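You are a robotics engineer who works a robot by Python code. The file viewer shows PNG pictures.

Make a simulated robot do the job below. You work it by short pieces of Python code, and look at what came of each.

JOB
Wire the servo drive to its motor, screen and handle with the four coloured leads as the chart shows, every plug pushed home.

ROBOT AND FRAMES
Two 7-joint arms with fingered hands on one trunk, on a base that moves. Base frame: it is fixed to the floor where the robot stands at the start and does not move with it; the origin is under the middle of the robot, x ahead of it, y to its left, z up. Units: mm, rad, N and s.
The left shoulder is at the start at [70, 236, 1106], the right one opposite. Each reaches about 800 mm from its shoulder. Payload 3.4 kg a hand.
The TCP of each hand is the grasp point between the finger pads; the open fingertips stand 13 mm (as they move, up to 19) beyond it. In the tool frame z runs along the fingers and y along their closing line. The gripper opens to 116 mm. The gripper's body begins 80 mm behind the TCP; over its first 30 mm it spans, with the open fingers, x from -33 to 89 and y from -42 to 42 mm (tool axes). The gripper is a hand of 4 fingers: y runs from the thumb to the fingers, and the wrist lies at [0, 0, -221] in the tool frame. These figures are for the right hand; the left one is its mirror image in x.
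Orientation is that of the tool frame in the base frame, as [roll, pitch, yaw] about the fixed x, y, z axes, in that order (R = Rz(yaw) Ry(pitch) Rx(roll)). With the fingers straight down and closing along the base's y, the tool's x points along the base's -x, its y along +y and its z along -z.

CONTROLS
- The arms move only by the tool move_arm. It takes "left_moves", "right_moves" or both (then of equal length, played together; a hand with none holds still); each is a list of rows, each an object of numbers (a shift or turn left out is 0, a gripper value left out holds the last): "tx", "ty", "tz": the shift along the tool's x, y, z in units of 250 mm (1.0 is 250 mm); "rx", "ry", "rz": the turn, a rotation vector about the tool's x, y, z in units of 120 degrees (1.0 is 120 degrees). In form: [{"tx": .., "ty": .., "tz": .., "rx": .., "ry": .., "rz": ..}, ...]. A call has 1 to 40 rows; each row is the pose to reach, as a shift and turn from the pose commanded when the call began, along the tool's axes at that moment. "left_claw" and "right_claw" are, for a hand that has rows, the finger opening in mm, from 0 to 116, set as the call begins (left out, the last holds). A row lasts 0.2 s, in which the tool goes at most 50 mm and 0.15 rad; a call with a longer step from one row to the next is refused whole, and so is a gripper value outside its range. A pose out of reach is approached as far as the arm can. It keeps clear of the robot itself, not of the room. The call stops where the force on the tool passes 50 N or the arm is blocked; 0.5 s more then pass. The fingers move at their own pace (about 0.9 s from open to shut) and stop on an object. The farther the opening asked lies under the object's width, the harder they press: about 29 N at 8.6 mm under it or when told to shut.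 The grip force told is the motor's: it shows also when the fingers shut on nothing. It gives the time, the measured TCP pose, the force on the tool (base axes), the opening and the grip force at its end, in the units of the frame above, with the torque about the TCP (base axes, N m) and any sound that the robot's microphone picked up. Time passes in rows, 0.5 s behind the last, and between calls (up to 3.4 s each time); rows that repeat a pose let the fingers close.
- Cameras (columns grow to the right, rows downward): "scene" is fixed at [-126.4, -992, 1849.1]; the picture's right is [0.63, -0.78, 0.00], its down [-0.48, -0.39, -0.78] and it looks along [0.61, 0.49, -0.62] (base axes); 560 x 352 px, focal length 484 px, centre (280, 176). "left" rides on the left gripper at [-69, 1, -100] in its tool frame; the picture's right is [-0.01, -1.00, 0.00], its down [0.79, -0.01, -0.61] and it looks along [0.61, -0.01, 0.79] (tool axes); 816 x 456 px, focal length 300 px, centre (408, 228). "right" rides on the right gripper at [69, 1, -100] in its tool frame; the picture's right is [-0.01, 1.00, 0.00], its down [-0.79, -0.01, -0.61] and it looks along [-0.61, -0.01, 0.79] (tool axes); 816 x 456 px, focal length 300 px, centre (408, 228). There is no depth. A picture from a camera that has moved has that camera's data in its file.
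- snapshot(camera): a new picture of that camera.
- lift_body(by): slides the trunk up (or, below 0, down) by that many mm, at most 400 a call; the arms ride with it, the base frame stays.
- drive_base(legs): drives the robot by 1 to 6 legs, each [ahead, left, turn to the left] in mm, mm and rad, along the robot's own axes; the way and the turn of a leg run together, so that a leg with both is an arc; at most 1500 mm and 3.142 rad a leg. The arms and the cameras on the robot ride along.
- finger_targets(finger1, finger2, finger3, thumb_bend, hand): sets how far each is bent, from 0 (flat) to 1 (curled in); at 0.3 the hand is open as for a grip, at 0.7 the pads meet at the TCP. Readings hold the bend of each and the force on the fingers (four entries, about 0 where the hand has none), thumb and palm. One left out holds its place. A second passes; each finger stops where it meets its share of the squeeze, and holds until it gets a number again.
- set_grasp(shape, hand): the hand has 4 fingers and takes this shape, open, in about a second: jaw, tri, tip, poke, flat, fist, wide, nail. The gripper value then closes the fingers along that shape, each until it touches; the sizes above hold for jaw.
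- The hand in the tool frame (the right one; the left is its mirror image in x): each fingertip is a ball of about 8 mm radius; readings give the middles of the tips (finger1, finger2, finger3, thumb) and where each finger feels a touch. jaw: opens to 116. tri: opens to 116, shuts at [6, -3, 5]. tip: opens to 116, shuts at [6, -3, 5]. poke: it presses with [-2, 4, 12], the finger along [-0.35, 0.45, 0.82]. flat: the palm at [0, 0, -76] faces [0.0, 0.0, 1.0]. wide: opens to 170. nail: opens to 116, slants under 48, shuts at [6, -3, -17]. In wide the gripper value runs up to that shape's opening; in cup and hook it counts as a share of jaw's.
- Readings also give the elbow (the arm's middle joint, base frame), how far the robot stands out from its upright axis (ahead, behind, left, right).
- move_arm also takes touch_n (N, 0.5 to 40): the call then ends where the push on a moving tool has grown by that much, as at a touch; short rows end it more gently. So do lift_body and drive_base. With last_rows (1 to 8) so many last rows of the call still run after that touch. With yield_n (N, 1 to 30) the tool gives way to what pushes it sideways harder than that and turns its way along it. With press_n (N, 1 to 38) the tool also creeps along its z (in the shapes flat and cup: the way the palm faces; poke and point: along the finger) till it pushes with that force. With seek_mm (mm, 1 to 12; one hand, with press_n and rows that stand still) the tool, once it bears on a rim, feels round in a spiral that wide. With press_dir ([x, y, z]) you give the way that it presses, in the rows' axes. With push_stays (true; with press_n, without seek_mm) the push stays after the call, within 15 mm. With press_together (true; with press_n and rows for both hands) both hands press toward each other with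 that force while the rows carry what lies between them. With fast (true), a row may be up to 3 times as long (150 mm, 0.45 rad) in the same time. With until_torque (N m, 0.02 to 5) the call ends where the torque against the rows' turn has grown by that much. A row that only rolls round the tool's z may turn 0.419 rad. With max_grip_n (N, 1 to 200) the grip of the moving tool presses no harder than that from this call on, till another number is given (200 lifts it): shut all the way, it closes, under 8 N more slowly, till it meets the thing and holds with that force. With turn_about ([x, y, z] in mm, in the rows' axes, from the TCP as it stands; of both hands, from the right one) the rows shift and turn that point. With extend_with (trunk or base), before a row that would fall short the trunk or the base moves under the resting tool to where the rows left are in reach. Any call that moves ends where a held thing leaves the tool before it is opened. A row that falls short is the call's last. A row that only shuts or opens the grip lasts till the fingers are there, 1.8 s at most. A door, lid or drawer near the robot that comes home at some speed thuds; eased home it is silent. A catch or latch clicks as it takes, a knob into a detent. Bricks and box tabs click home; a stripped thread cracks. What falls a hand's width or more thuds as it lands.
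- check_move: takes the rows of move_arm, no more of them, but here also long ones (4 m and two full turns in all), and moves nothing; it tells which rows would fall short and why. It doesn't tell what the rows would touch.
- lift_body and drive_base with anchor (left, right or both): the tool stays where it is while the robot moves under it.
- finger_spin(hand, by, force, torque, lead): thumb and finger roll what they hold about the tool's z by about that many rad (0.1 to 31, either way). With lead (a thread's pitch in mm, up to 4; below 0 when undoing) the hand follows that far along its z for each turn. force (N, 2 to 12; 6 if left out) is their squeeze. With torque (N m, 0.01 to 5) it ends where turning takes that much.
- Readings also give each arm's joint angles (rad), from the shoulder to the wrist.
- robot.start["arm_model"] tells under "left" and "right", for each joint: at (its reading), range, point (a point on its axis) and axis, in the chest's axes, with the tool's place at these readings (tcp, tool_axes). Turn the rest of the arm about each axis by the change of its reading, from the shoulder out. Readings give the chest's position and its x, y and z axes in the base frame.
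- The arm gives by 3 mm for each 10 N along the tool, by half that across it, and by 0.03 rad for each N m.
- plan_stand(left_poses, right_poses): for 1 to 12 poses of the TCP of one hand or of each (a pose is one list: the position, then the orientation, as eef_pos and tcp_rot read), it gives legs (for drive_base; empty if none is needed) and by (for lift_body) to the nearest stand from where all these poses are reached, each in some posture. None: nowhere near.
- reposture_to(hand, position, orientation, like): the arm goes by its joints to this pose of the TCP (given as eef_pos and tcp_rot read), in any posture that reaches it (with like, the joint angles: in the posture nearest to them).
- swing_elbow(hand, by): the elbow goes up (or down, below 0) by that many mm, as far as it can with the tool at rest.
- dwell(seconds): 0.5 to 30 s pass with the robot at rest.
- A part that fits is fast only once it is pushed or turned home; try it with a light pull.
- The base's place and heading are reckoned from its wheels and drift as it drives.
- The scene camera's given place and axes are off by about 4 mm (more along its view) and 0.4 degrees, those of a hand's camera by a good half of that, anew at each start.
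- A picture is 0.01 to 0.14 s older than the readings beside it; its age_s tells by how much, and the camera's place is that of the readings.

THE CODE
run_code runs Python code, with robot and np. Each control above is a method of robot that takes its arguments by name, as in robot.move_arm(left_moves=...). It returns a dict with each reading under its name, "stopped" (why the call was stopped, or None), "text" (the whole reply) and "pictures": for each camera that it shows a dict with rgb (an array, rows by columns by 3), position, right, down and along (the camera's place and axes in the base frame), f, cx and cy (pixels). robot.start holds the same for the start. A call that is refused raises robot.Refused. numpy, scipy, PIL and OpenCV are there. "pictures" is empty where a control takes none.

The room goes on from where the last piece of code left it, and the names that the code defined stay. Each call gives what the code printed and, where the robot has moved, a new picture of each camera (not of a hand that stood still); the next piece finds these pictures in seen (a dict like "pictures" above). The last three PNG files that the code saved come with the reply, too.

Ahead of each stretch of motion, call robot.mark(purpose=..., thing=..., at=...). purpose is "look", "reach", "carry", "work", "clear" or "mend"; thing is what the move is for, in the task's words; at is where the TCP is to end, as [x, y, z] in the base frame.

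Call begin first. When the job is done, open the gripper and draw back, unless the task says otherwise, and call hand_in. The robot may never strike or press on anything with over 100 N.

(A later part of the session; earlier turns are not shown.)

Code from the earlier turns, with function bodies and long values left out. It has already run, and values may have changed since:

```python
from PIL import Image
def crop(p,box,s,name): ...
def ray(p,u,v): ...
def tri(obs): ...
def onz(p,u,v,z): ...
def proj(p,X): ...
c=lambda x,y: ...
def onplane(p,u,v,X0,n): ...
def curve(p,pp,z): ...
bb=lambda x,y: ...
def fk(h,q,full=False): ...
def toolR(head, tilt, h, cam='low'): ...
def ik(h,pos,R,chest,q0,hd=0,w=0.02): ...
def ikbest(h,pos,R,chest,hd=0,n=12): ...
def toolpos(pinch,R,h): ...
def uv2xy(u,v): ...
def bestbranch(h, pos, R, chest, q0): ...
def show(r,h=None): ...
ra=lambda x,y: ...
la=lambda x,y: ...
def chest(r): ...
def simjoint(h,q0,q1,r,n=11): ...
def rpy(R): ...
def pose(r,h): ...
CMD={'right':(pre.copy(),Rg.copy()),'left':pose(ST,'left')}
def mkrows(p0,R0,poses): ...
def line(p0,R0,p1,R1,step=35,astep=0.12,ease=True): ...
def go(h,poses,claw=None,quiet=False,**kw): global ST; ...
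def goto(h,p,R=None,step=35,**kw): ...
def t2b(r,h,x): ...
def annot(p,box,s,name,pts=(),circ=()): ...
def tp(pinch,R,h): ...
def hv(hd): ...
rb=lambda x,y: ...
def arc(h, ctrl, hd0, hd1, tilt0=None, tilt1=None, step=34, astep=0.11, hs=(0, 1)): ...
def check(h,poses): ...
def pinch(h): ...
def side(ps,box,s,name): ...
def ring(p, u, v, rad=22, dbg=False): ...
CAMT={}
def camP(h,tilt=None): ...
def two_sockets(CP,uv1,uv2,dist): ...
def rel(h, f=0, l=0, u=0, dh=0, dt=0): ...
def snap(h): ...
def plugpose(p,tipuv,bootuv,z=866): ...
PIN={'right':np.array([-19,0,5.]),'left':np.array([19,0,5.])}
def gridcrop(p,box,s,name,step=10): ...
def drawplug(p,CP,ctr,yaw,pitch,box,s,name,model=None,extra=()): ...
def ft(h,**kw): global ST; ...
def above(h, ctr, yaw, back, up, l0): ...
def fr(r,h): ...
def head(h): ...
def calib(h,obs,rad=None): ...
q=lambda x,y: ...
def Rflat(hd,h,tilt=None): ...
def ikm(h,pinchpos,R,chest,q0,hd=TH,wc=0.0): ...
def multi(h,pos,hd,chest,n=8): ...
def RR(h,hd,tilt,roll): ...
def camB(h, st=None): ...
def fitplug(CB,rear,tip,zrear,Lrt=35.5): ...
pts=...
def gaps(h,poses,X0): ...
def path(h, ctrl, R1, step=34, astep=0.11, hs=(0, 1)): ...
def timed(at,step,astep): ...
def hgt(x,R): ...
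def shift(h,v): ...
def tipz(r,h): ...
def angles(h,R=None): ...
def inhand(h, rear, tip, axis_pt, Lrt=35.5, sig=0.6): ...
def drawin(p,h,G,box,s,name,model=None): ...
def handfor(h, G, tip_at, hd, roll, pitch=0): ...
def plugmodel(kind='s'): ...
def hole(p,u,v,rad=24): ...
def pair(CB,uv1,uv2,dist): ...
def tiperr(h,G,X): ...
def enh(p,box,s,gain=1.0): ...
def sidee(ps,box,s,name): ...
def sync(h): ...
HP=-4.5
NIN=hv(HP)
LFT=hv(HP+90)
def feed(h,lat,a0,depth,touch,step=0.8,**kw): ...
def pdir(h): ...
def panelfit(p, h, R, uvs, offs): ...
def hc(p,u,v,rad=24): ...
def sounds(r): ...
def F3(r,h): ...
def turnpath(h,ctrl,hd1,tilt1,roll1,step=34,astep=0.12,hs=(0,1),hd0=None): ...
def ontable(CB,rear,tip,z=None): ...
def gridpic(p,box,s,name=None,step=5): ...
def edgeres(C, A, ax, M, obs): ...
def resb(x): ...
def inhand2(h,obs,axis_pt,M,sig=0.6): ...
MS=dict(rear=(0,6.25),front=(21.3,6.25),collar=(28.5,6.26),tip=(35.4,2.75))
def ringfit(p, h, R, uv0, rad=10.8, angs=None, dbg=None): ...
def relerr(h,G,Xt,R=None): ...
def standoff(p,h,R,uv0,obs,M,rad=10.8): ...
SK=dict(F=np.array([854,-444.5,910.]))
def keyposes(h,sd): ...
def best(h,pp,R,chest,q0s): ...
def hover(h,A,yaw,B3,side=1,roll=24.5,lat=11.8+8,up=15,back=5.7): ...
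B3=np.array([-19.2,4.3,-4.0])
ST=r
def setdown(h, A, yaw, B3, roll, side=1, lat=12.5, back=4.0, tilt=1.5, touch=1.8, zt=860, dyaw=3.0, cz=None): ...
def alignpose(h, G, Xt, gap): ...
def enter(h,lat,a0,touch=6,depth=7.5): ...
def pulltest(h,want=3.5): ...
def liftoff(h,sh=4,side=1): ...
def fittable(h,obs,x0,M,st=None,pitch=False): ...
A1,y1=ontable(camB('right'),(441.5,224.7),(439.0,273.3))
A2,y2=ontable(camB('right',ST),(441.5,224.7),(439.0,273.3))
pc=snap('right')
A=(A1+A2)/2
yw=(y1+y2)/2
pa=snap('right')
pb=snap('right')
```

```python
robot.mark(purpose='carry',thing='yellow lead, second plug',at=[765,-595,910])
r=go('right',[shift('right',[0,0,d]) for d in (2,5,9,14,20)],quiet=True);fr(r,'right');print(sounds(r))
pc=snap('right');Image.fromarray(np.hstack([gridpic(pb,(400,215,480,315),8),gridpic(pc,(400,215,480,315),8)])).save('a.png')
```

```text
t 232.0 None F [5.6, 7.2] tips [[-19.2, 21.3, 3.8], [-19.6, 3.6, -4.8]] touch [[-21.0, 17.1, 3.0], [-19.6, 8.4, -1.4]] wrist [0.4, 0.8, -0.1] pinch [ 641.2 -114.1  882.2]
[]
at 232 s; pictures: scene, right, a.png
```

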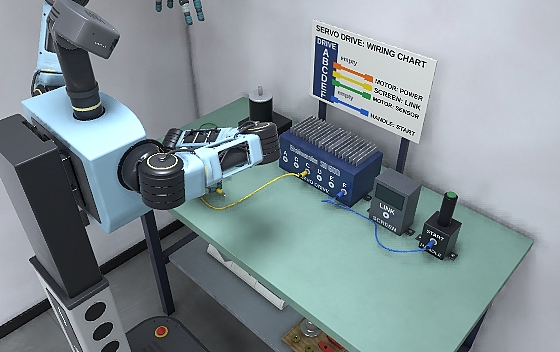

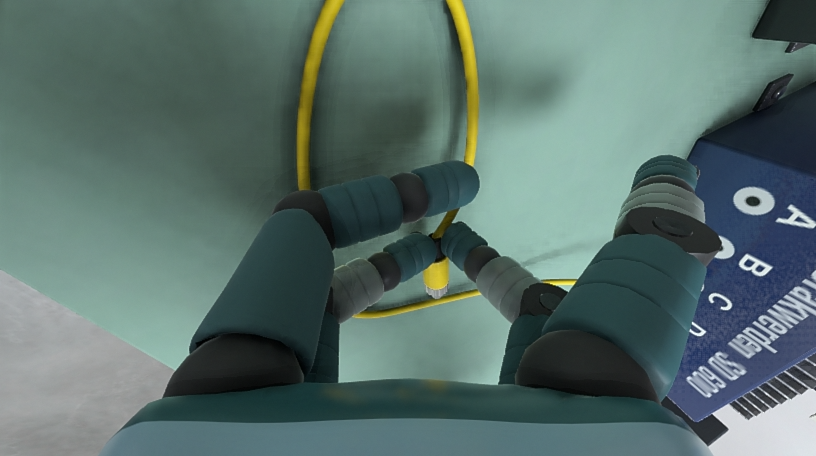

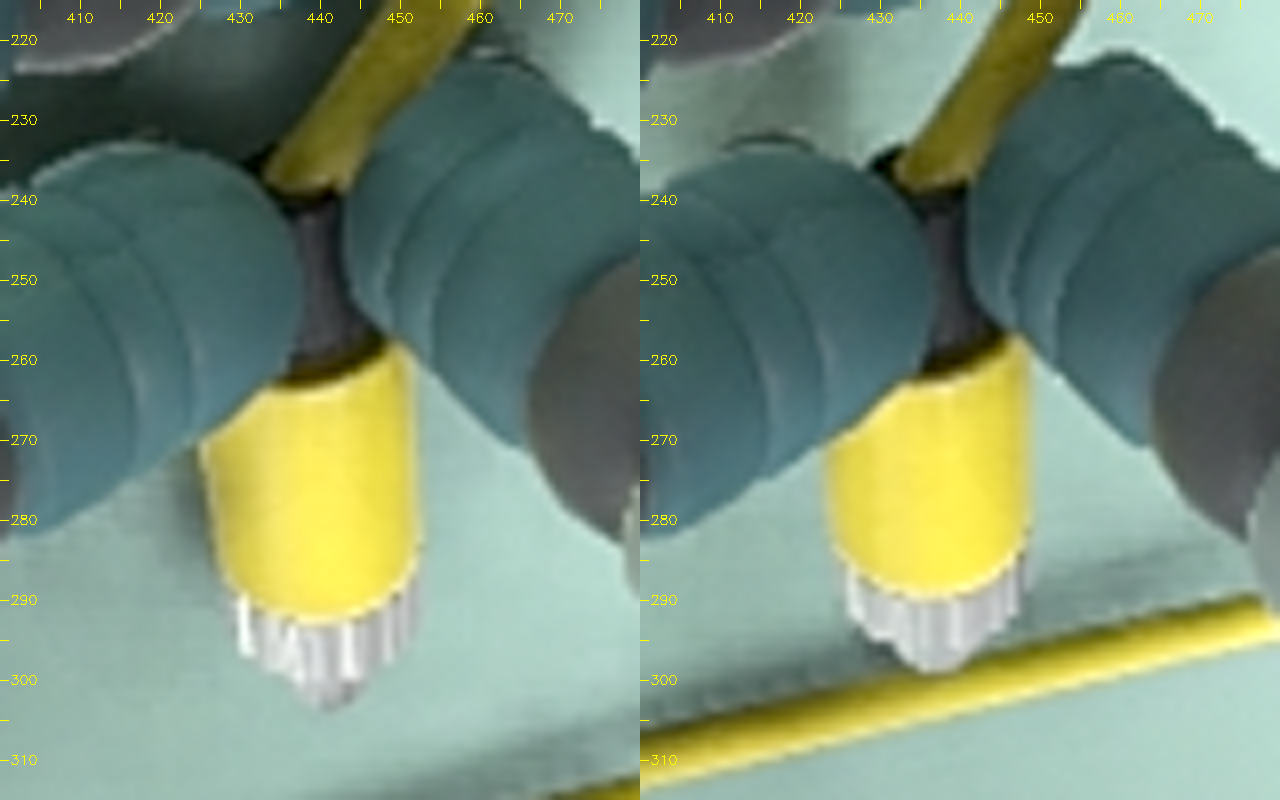

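```python
ob={k:np.array(v) for k,v in dict(rear=[(433,262.7),(438,262.5),(444,260),(447,257.5)],front=[(425,284),(429,288),(436,289.8),(443,288),(447.3,284)],collar=[(426.5,291.5),(430,295.3),(442.5,295.3),(446.3,292)],tip=[(437,299.2)],side=[(423,272),(424,281),(448.7,261),(448.7,277)]).items()}
G=inhand2('right',ob,(-19.4,12.6,0.3),MS);PIN['right']=G['pin'].copy()
XL=SK['LINK']+[-1.8,-0.9,0]
p1,R1=handfor('right',G,XL-NIN*20,HP,0)
a1=angles('right',R1);print(a1,p1)
pe=p1+R1@PIN['right'];ps=pinch('right')
poses=turnpath('right',[ps+[0,-60,75],np.array([630,-400,935]),pe-NIN*140+[0,0,12],pe],a1[0],a1[1],a1[2],hs=(0.15,0.85),step=30)
check('right',poses);print(gaps('right',poses,XL))
print([round(min((p+R@np.array(x))[2]-rad-860 for x,rad in pts.values())) for p,R in poses])
```

```text
shoulder ahead 3.1 dy 4.8 dz 8.4 pinch [-19.4  11.5   0.3] tip [-57.3  14.7   5.9] max res 0.31
(np.float64(-9.26740490851588), np.float64(8.354825250014127), np.float64(0.3484067889817638)) [ 760.10091481 -599.70737464  907.42218536]
24 every row is in reach
right fingertips at the last pose, as now bent (base frame): [[755.0, -510.0, 912.0], [783.0, -582.0, 905.0], [779.0, -599.0, 912.0], [743.0, -581.0, 915.0]]
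[153, 152, 151, 151, 152, 154, 155, 158, 160, 163, 165, 167, 167, 163, 158, 152, 145, 137, 128, 118, 100, 81, 64, 48]
[30, 40, 49, 55, 60, 64, 66, 68, 69, 70, 69, 67, 65, 62, 60, 57, 54, 51, 48, 45, 43, 41, 39, 37]
at 232 s; pictures: scene
```

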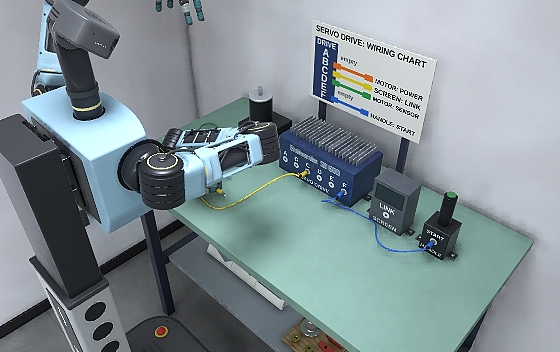

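```python
c=check('right',poses+[(poses[-1][0]+NIN*42,poses[-1][1])])
robot.mark(purpose='carry',thing='yellow lead, second plug',at=list(poses[-1][0].round(1)))
r=go('right',poses,quiet=True);fr(r,'right');print(sounds(r))
pc=snap('right');gridpic(pc,(395,220,475,340),9,'a.png')
```

```text
25 every row is in reach
right fingertips at the last pose, as now bent (base frame): [[797.0, -513.0, 912.0], [825.0, -585.0, 905.0], [821.0, -602.0, 912.0], [785.0, -584.0, 915.0]]
t 237.7 None F [5.6, 7.5] tips [[-19.2, 21.3, 3.8], [-19.1, 5.7, -4.6]] touch [[-19.8, 15.8, 3.1], [-18.8, 9.4, -0.2]] wrist [0.7, 1.2, -0.4] pinch [ 782.5 -592.6  906.7]
[]
at 238 s; pictures: scene, right, a.png
```

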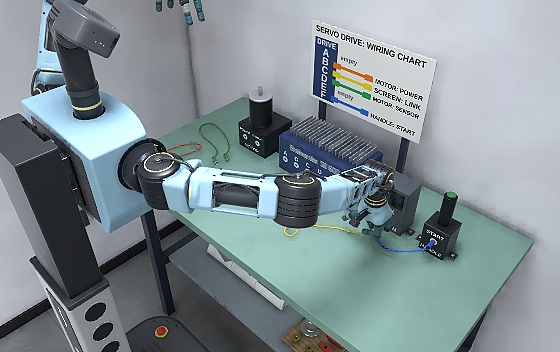

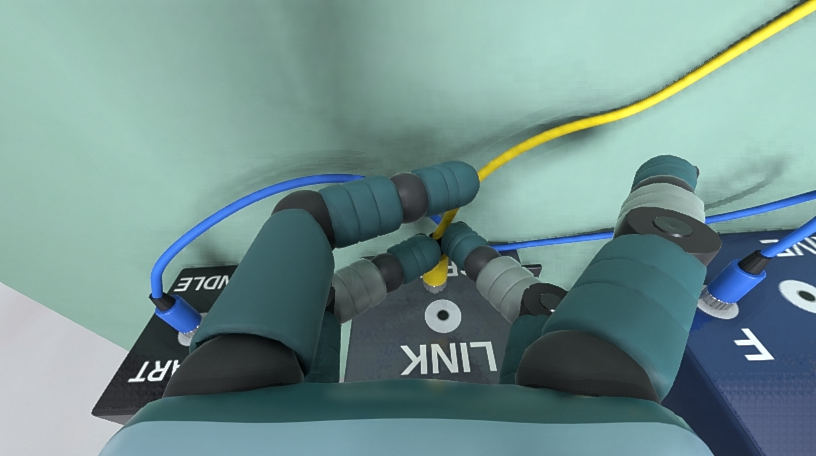

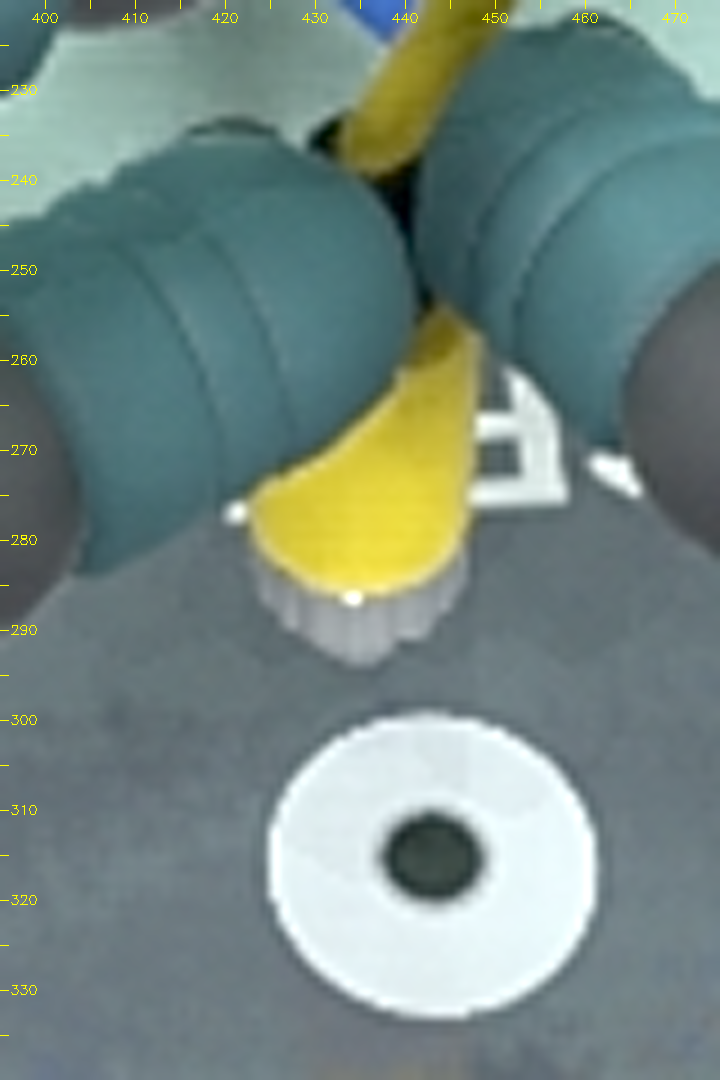

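```python
MS['boot']=(-9.3,3.2)
ob={k:np.array(v) for k,v in dict(rear=[(440.5,261),(444,259.3)],front=[(423.3,278),(426,282.5),(430,285.2),(434.5,286.2),(440,285),(444.5,281.5)],collar=[(424.5,286),(428,290),(441,291),(445.3,286.5)],tip=[(434.7,294)],side=[(448.7,261),(447.7,274),(422.7,277)],boot=[(429.5,235.5),(433,233)]).items()}
for z in (0.5,1.5,2.5): G=inhand2('right',ob,(-19.2,12.2,z),MS)
G=inhand2('right',ob,(-19.2,12.2,1.7),MS);PIN['right']=G['pin'].copy()
drawin(pc,'right',G,(400,215,470,310),8,'a.png',model=([(-9.3,3.2),(0,6.25),(21.3,6.25),(28.5,6.26)],(35.4,2.75)))
Rm=pose(ST,'right')[1]
Xt=ringfit(pc,'right',Rm,(443,315.5),angs=np.arange(0,360,8),rad=10.72);d=relerr('right',G,Xt,Rm);print(t2b(ST,'right',Xt))
p1,R1=alignpose('right',G,Xt,6.0);print(angles('right',R1))
```

```text
shoulder ahead 3.2 dy 2.7 dz 12.5 pinch [-19.2  12.    0.9] tip [-56.8  13.8   9.2] max res 0.30
shoulder ahead 4.0 dy 2.7 dz 12.1 pinch [-19.2  12.1   1.6] tip [-57.7  13.8   9.9] max res 0.29
shoulder ahead 4.8 dy 2.6 dz 11.7 pinch [-19.2  12.1   2.3] tip [-58.5  13.9  10.5] max res 0.28
shoulder ahead 4.2 dy 2.7 dz 12.0 pinch [-19.2  12.1   1.8] tip [-57.9  13.9  10. ] max res 0.29
ring n 43 rms 0.07 centre px [442.9 315.4] tool [-78.3  19.4   7.3]
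hole - tipball: ahead 20.2 left 3.9 up 5.7  plug heading -6.5 pitch -3.6
[ 842.30190065 -594.18196223  908.44166945]
(np.float64(-7.271082121016621), np.float64(11.98653118464231), np.float64(0.5877387188168601))
at 238 s; pictures: a.png
```

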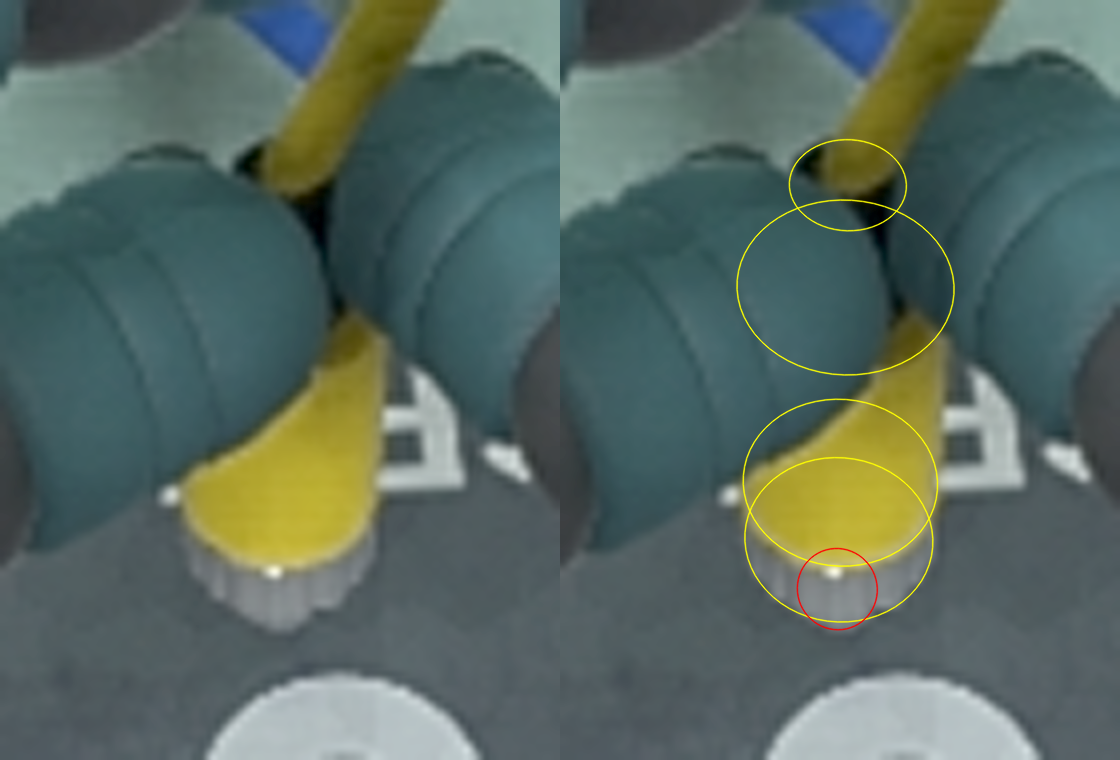

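```python
G=inhand2('right',ob,(-19.2,12.2,1.2),MS);PIN['right']=G['pin'].copy()
p1,R1=alignpose('right',G,Xt,6.5)
r=goto('right',p1,R1,step=6,quiet=True);fr(r,'right')
pd=snap('right');gridpic(pd,(400,225,470,325),10,'a.png')
Rm=pose(ST,'right')[1]
uv=proj(CAMT['right'],G['tip']+G['ax']*6.5);print(uv)
Xt=ringfit(pd,'right',Rm,uv,rad=10.72);Xt=ringfit(pd,'right',Rm,proj(CAMT['right'],Xt),rad=10.72);d=relerr('right',G,Xt,Rm);print(t2b(ST,'right',Xt))
```

```text
shoulder ahead 3.7 dy 2.7 dz 12.2 pinch [-19.2  12.    1.4] tip [-57.4  13.8   9.7] max res 0.29
t 240.0 None F [5.9, 7.5] tips [[-19.2, 21.3, 3.8], [-19.1, 5.7, -4.6]] touch [[-19.8, 16.3, 3.1], [-18.9, 9.3, 0.0]] wrist [0.4, -0.2, -1.4] pinch [ 796.8 -589.6  910.6]
[434.44890657 294.15205607]
ring n 28 rms 0.06 centre px [432.1 293.5] tool [-63.9  12.8  11.6]
ring n 28 rms 0.07 centre px [432.1 293.5] tool [-63.6  12.8  11.4]
hole - tipball: ahead 6.4 left -1.3 up -0.4  plug heading -4.3 pitch 0.1
[ 842.04623605 -594.2745325   910.27382492]
at 240 s; pictures: scene, right, a.png
```

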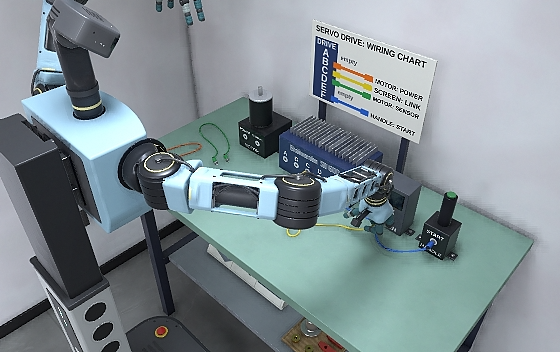

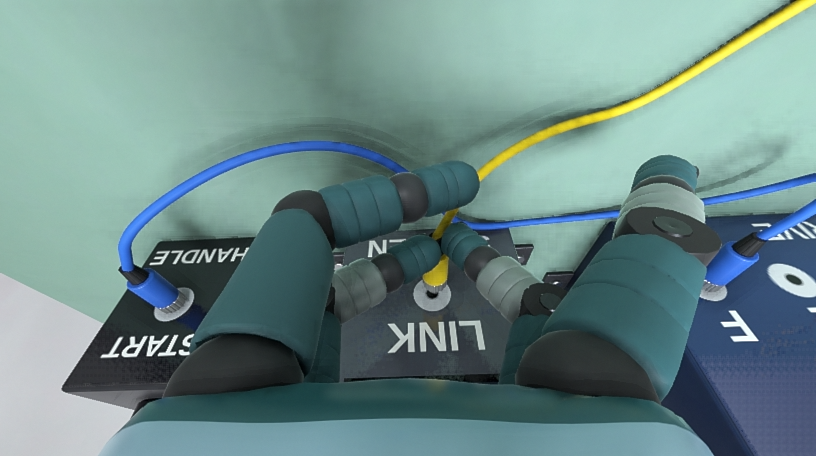

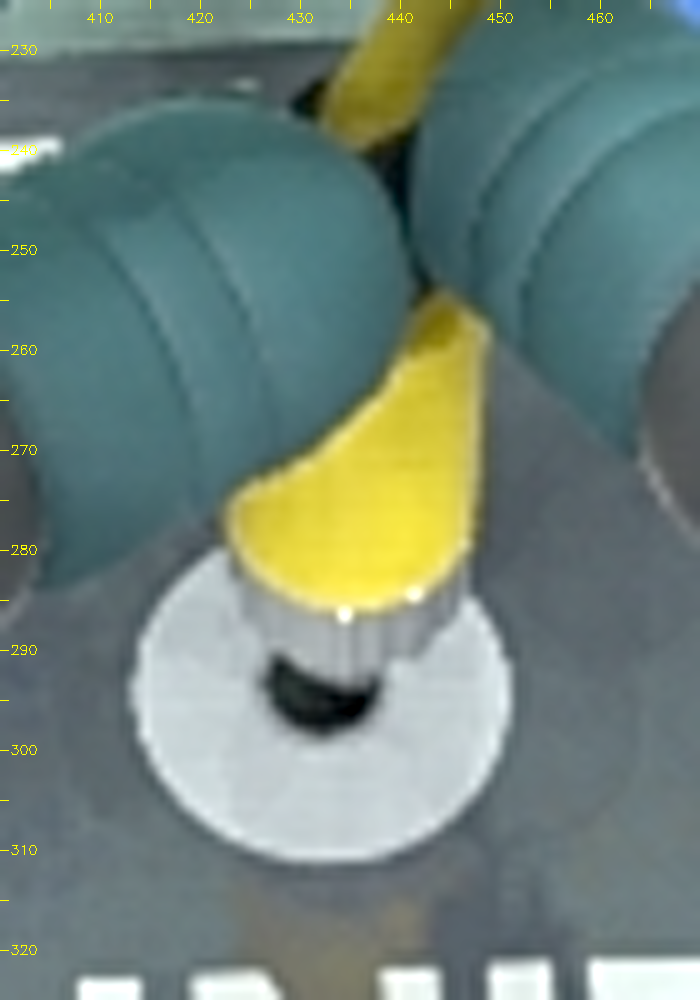

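```python
robot.mark(purpose='work',thing='yellow plug into SCREEN LINK',at=list((CMD['right'][0]+NIN*13).round(1)))
r=enter('right',LFT*(-1.3),3.6,touch=5.5)
pe_=snap('right');Image.fromarray(np.hstack([gridpic(pd,(400,225,470,320),10),gridpic(pe_,(400,225,470,320),10)])).save('a.png')
```

```text
t 243.2 stopped in row 13 (right hand): the force on the tool changed by as much as was asked; the commanded pose now lies on the row's line, as far along as the tool got F [6.9, 8.4] tips [[-19.2, 21.3, 3.8], [-19.1, 5.7, -4.6]] touch [[-20.7, 16.4, 2.9], [-20.0, 8.9, 1.5]] wrist [-2.1, 0.0, -0.3] pinch [ 803.7 -591.7  910.3]
advance 7.0 [-2.1 -0.2 -0.3] ["stopped in row 13 (right hand): the force on the tool changed by as much as was asked; the commanded pose now lies on the row's line, as far along as the tool got"]
at 243 s; pictures: scene, right, a.png
```

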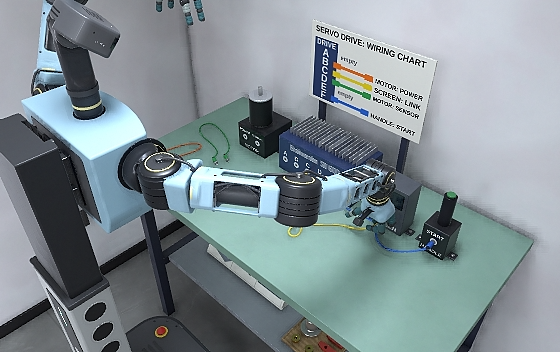

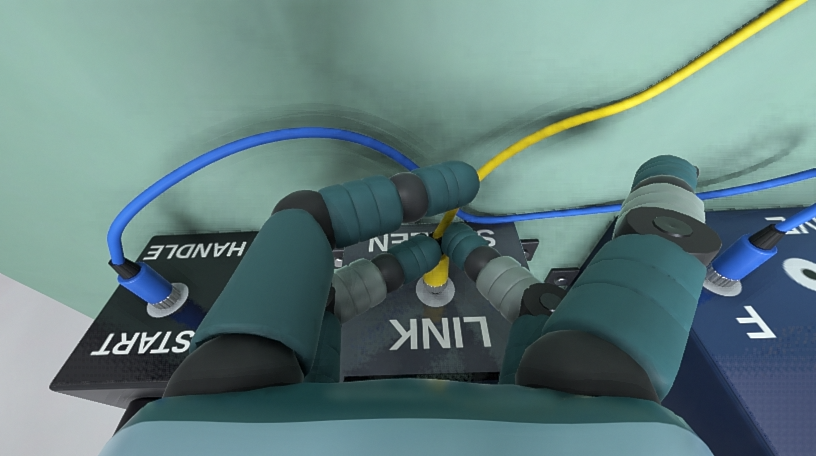

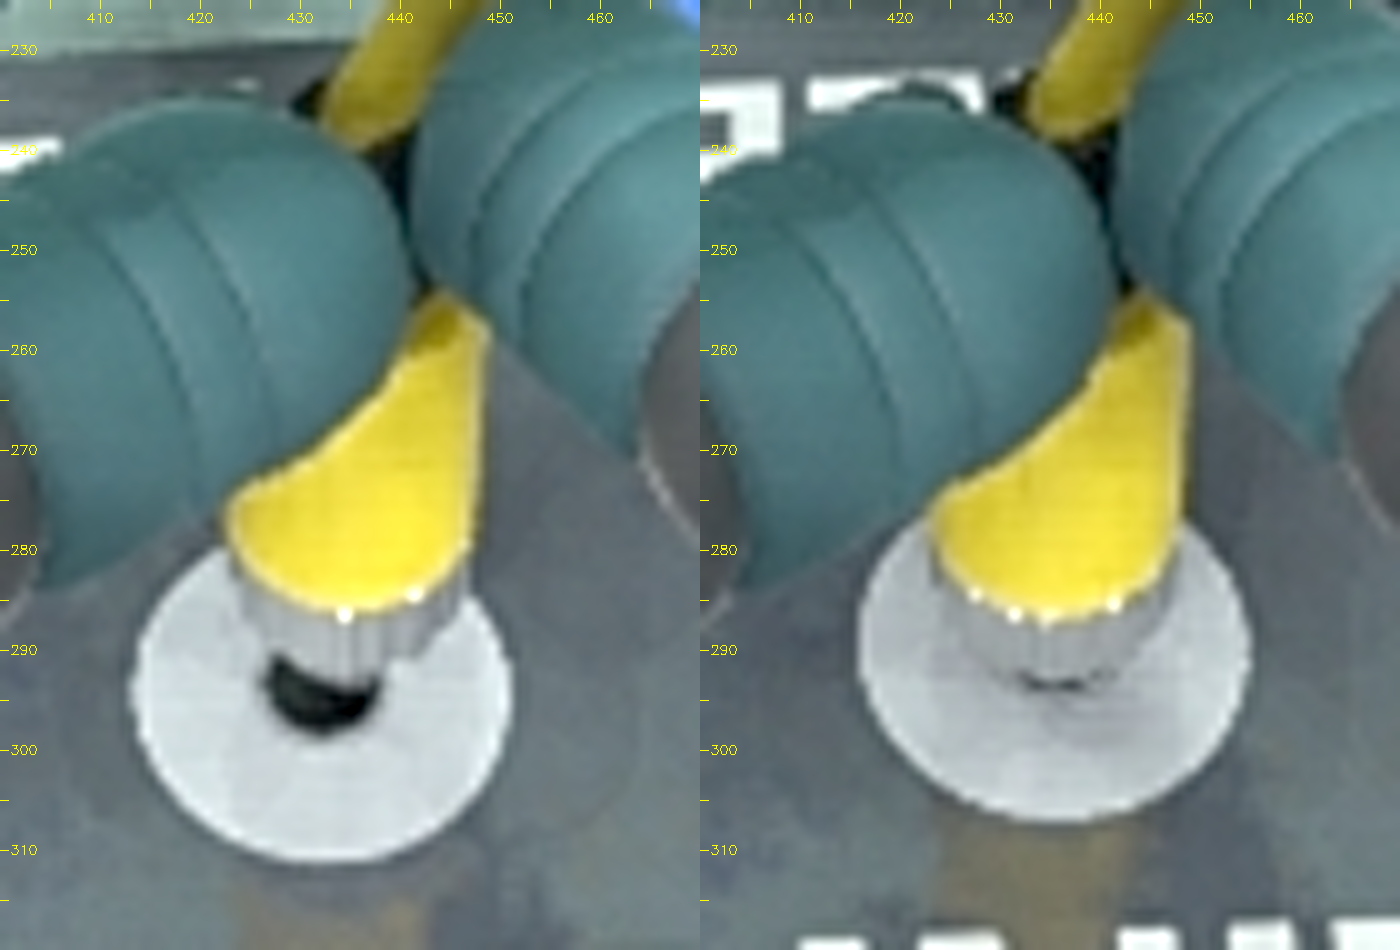

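```python
Rm=pose(ST,'right')[1]
Xt=ringfit(pe_,'right',Rm,(435.3,289),rad=10.72);v=Rm@(Xt-G['pin']);print('hole - pinch',v@NIN,v@LFT,v[2],angles('right',Rm))
lat=LFT*np.clip(v@LFT+0.2,-1.5,1.5)+np.array([0,0,np.clip(v[2]+0.5,-1.5,1.5)]);print(lat)
r=feed('right',lat,0,22,16.5,step=1.0);print(F3(r,'right'),sounds(r))
pg=snap('right');Image.fromarray(np.hstack([gridpic(pe_,(400,225,470,320),10),gridpic(pg,(400,225,470,320),10)])).save('a.png')
```

```text
ring n 27 rms 0.05 centre px [435.3 288.9] tool [-57.4  14.2   9.3]
hole - pinch 39.041555214211755 0.4728955799650478 0.3985745279627932 (np.float64(-6.90376308638784), np.float64(12.262562922152343), np.float64(0.8170241470946372))
[0.05279478 0.67082127 0.89857453]
t 246.9 stopped in row 16 (right hand): the force on the tool changed by as much as was asked; the commanded pose now lies on the row's line, as far along as the tool got F [11.1, 7.0] tips [[-19.6, 18.5, 4.6], [-19.9, 3.6, -4.6]] touch [[-22.0, 15.3, 4.7], [-22.5, 5.5, 3.2]] wrist [-8.9, 2.1, 1.7] pinch [ 810.1 -590.2  911.2]
advance 6.3 of 22.0 ['heard: snap']
[-9.   1.4  1.7] ['heard: snap', "stopped in row 16 (right hand): the force on the tool changed by as much as was asked; the commanded pose now lies on the row's line, as far along as the tool got"]
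at 247 s; pictures: scene, right, a.png
```

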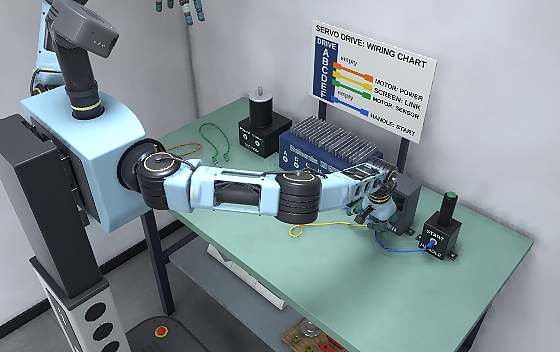

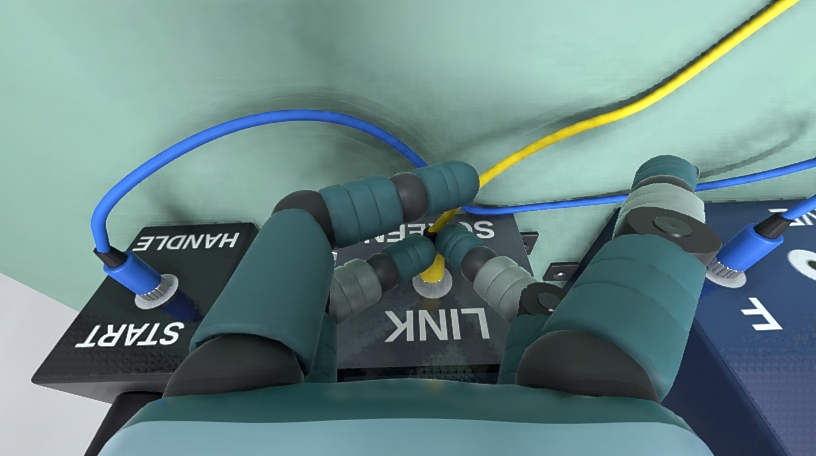

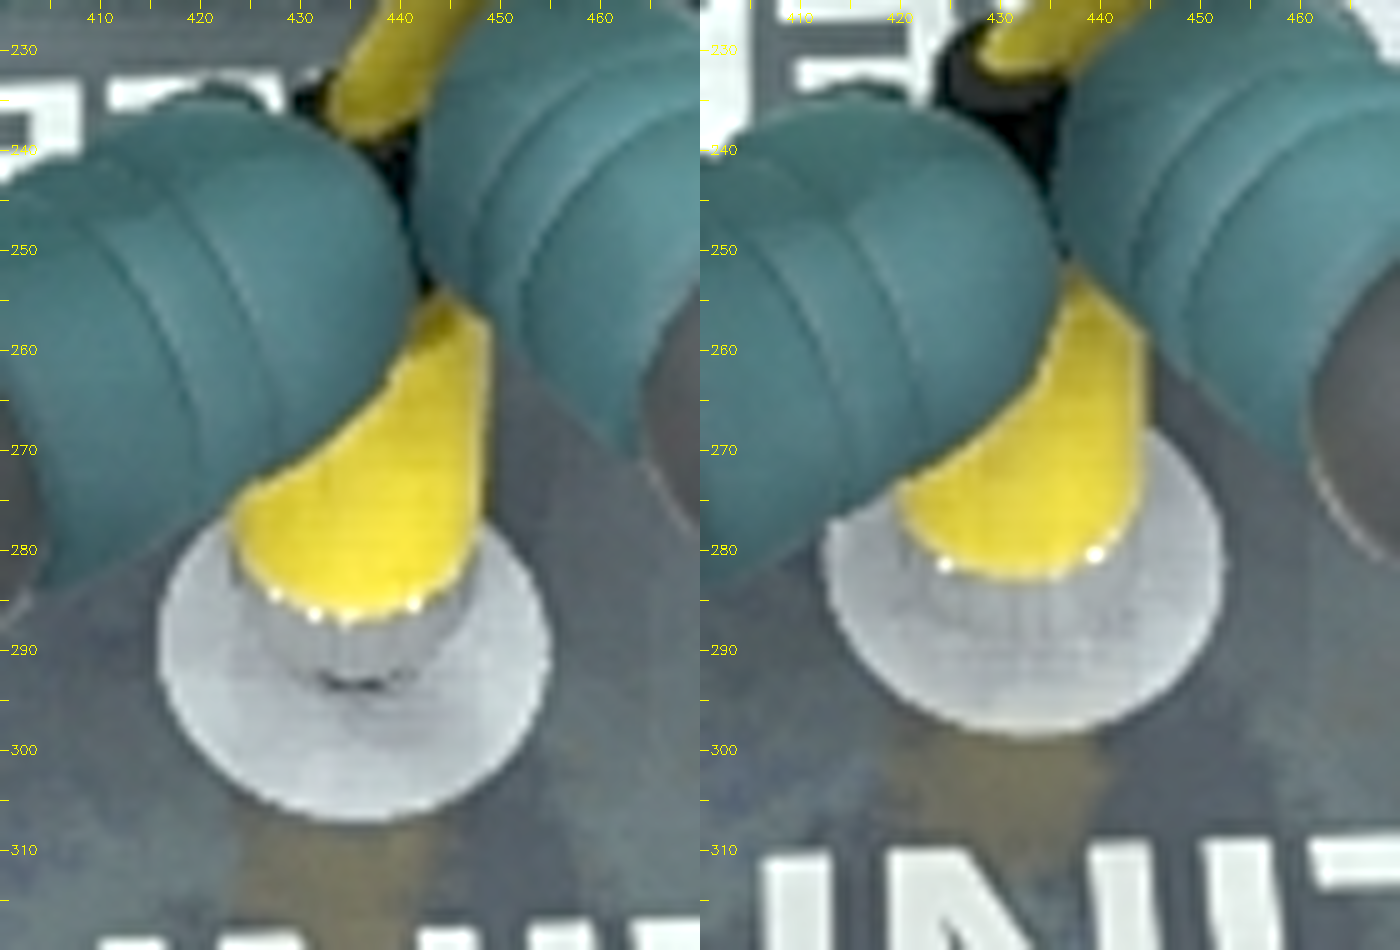

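```python
r=pulltest('right',want=2.5)
ph=snap('right');Image.fromarray(np.hstack([gridpic(pg,(400,225,470,320),10),gridpic(ph,(400,225,470,320),10)])).save('a.png')
```

```text
t 248.5 None F [3.2, 4.0] tips [[-19.0, 18.4, 3.1], [-19.6, 3.5, -4.3]] touch [[-19.5, 12.4, 5.3], [-18.9, 6.3, 3.9]] wrist [3.7, 1.0, 1.4] pinch [ 807.9 -590.9  912.5]
[3.6 1.3 1.4] moved -2.1 []
at 249 s; pictures: scene, a.png
```

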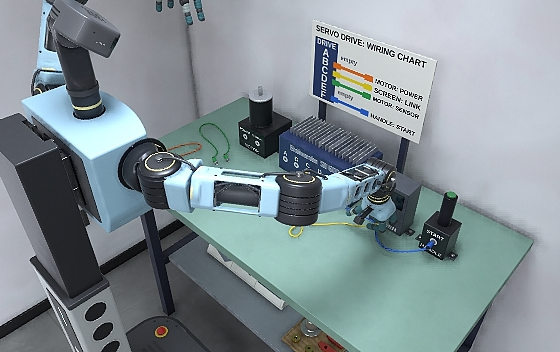

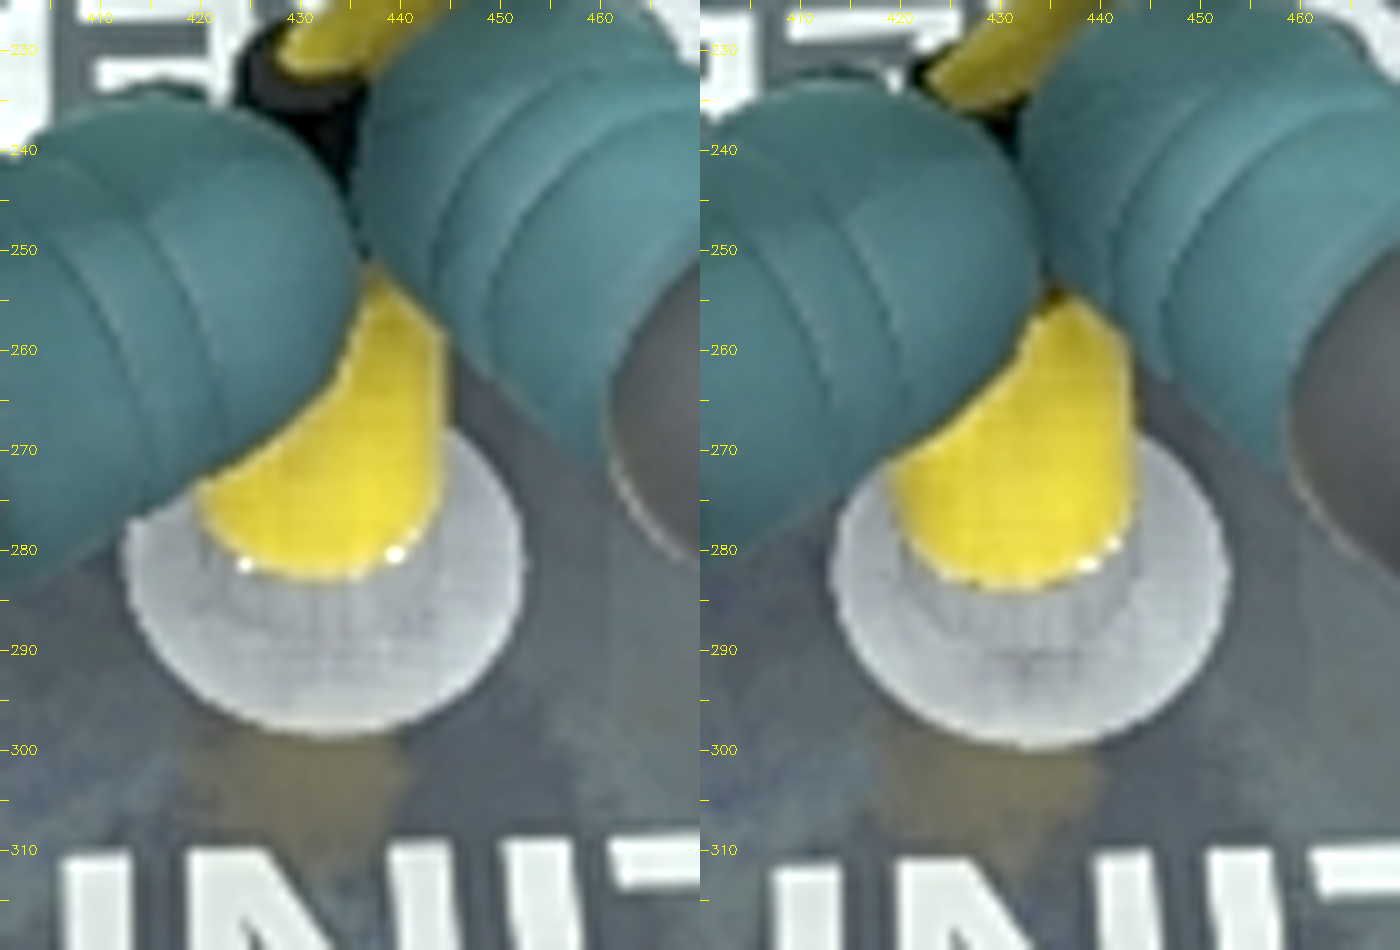

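```python
robot.mark(purpose='clear',thing='yellow plug in SCREEN LINK',at=[785,-600,950])
r=ft('right',finger2=0.5);sync('right');print(r['robot x, y, heading'],r['chest position'])
pi_=snap('right');gridpic(pi_,(385,200,500,315),8,'b.png')
PIN['right']=np.array([-19.3,9.0,2.0])
DRV=uv2xy(0,195)
pe=np.array([777-DRV[0]-45,38-DRV[1],975])
poses=liftoff('right',6)
save=CMD['right'];CMD['right']=poses[-1];p_=pinch('right')
poses+=turnpath('right',[p_+[-25,0,45],np.array([690,-450,985]),pe],-112,1.5,24.5,hs=(0.25,1))
CMD['right']=save
check('right',poses);print(gaps('right',poses,XL))
print([round(min((p+R@np.array(x))[2]-rad-860 for x,rad in pts.values())) for p,R in poses])
```

```text
t 250.0 bend [0.05, 0.5, 0.78, 0.9] F [0.2, 0.1] tips [[-19.3, 36.6, 4.6], [-18.5, 4.5, -4.8]] touch [0, 0] wrist [0.6, -0.1, 0.7] None
[273.1, -78.2, -0.098] [273.4, -81.3, 1228.9]
26 every row is in reach
right fingertips at the last pose, as now bent (base frame): [[794.0, -147.0, 1016.0], [741.0, -166.0, 985.0], [710.0, -153.0, 980.0], [732.0, -121.0, 990.0]]
[24, 24, 24, 26, 36, 49, 57, 60, 63, 66, 68, 72, 76, 80, 81, 79, 79, 78, 77, 77, 76, 76, 76, 75, 75, 75]
[41, 45, 54, 69, 82, 92, 97, 100, 102, 105, 108, 110, 112, 114, 115, 117, 117, 117, 117, 116, 115, 114, 113, 113, 112, 111]
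at 250 s; pictures: scene, b.png
```

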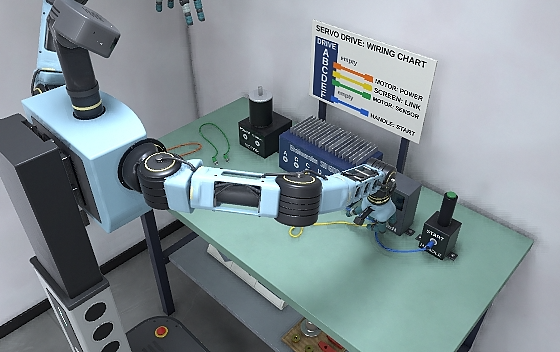

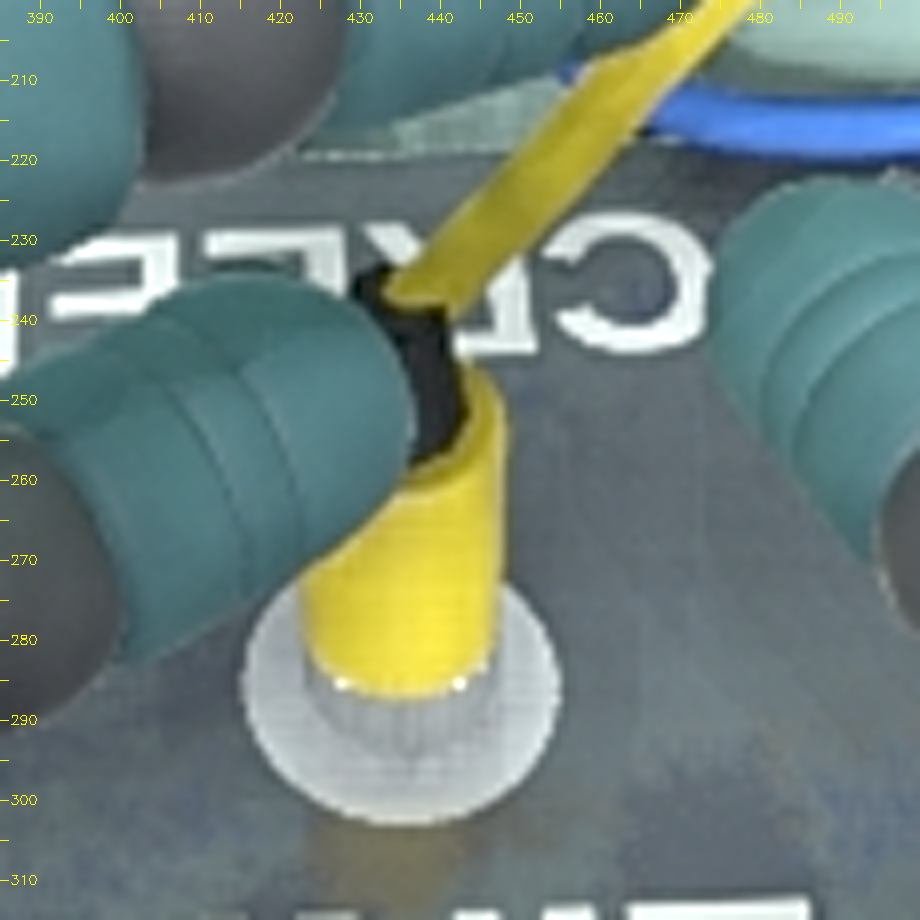

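```python
robot.mark(purpose='clear',thing='yellow plug in SCREEN LINK',at=list(poses[-1][0].round(1)))
r=go('right',poses,quiet=True);fr(r,'right');print(sounds(r),r['right_joint angles'],r['right_bend'])
pm_=snap('right');Image.fromarray(pm_['rgb']).save('a.png')
robot.mark(purpose='reach',thing='green lead, first plug',at=[730,55,970])
r=robot.drive_base(legs=[[-4,192,0]]);ST=r;sync('right')
print(r['stopped'],r['robot x, y, heading'],r['right_eef_pos'],angles('right'),r['right_fingertips'],r['right_bend'],sounds(r))
pa=snap('right');pl=snap('left')
```

```text
t 256.4 None F [0.0, 0.1] tips [[-19.3, 36.6, 4.6], [-19.0, 5.1, -5.1]] touch [0, 0] wrist [0.5, 0.6, -0.2] pinch [ 716.8 -156.5  975.1]
[] [1.67, 0.251, -1.82, 1.874, 1.194, -1.504, 1.963] [0.05, 0.5, 0.78, 0.9]
None [283.1, 111.9, -0.096] [728.0, 56.5, 973.3] (np.float64(-112.10005146816744), np.float64(1.3864429393084736), np.float64(24.60749416693771)) [[18.9, 87.1, -7.5], [-19.3, 36.6, 4.6], [-19.0, 5.1, -5.1], [19.1, 16.2, -12.4]] [0.05, 0.5, 0.78, 0.9] []
at 259 s; pictures: scene, right, left, a.png
```

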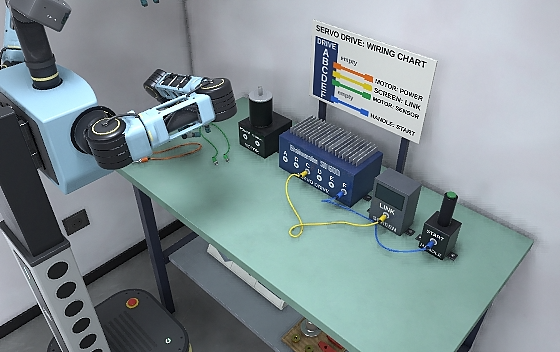

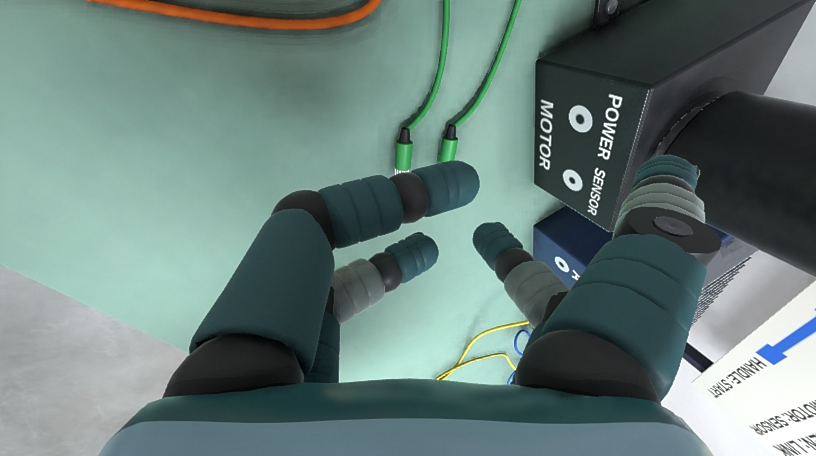

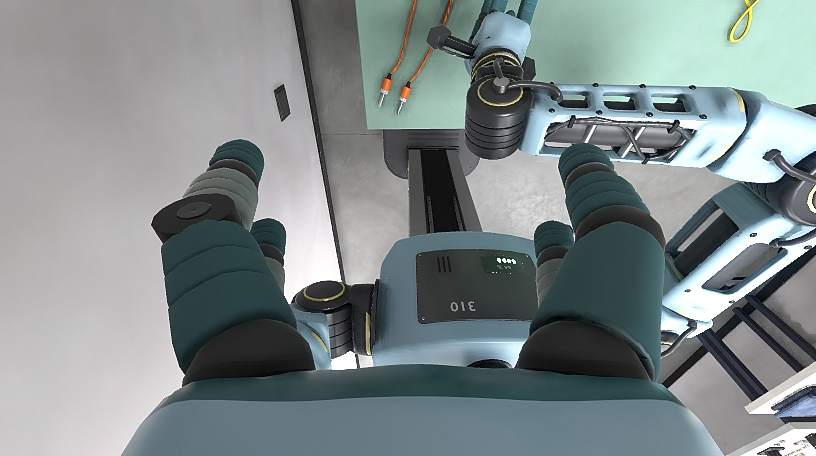

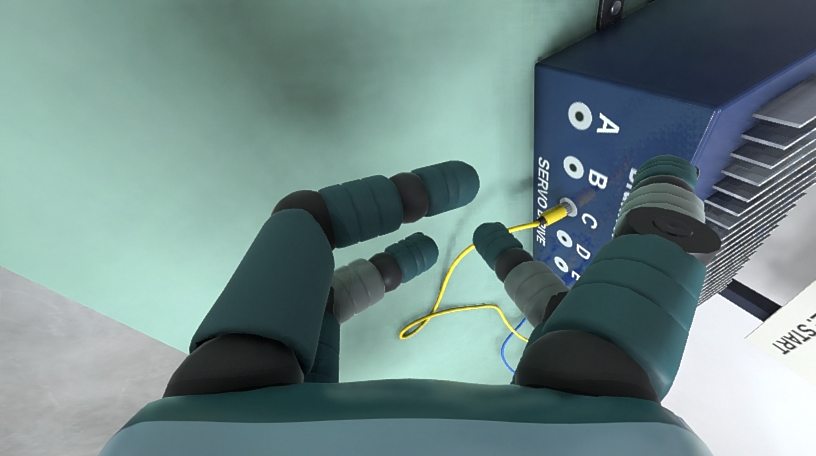

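```python
gridpic(pa,(385,110,475,190),11,'a.png');gridpic(pl,(365,60,425,125),12,'b.png');gridpic(pm_,(420,150,620,350),5,'c.png')
CB=camB('right',ST)
print(hc(pa,581,119,20),hc(pa,573,180,18))
for uv in (hc(pa,581,119,20),hc(pa,573,180,18)): print(onplane(CB,*uv,np.array([863.6,-300,910]),NIN),onz(CB,*uv,910))
print(onz(CB,536,60,860),onz(CB,534,183,860))
```

```text
(580.01, 119.24) (572.21, 180.51)
[885.93858954 -16.16130777 908.93561151] [884.77683329 -15.09992702 910.        ]
[881.17933435 -76.63337864 908.78880292] [879.89575777 -74.95450081 910.        ]
[890.18009945  18.28114831 860.        ] [ 879.4101193 -109.1985044  860.       ]
at 259 s; pictures: a.png, b.png, c.png
```

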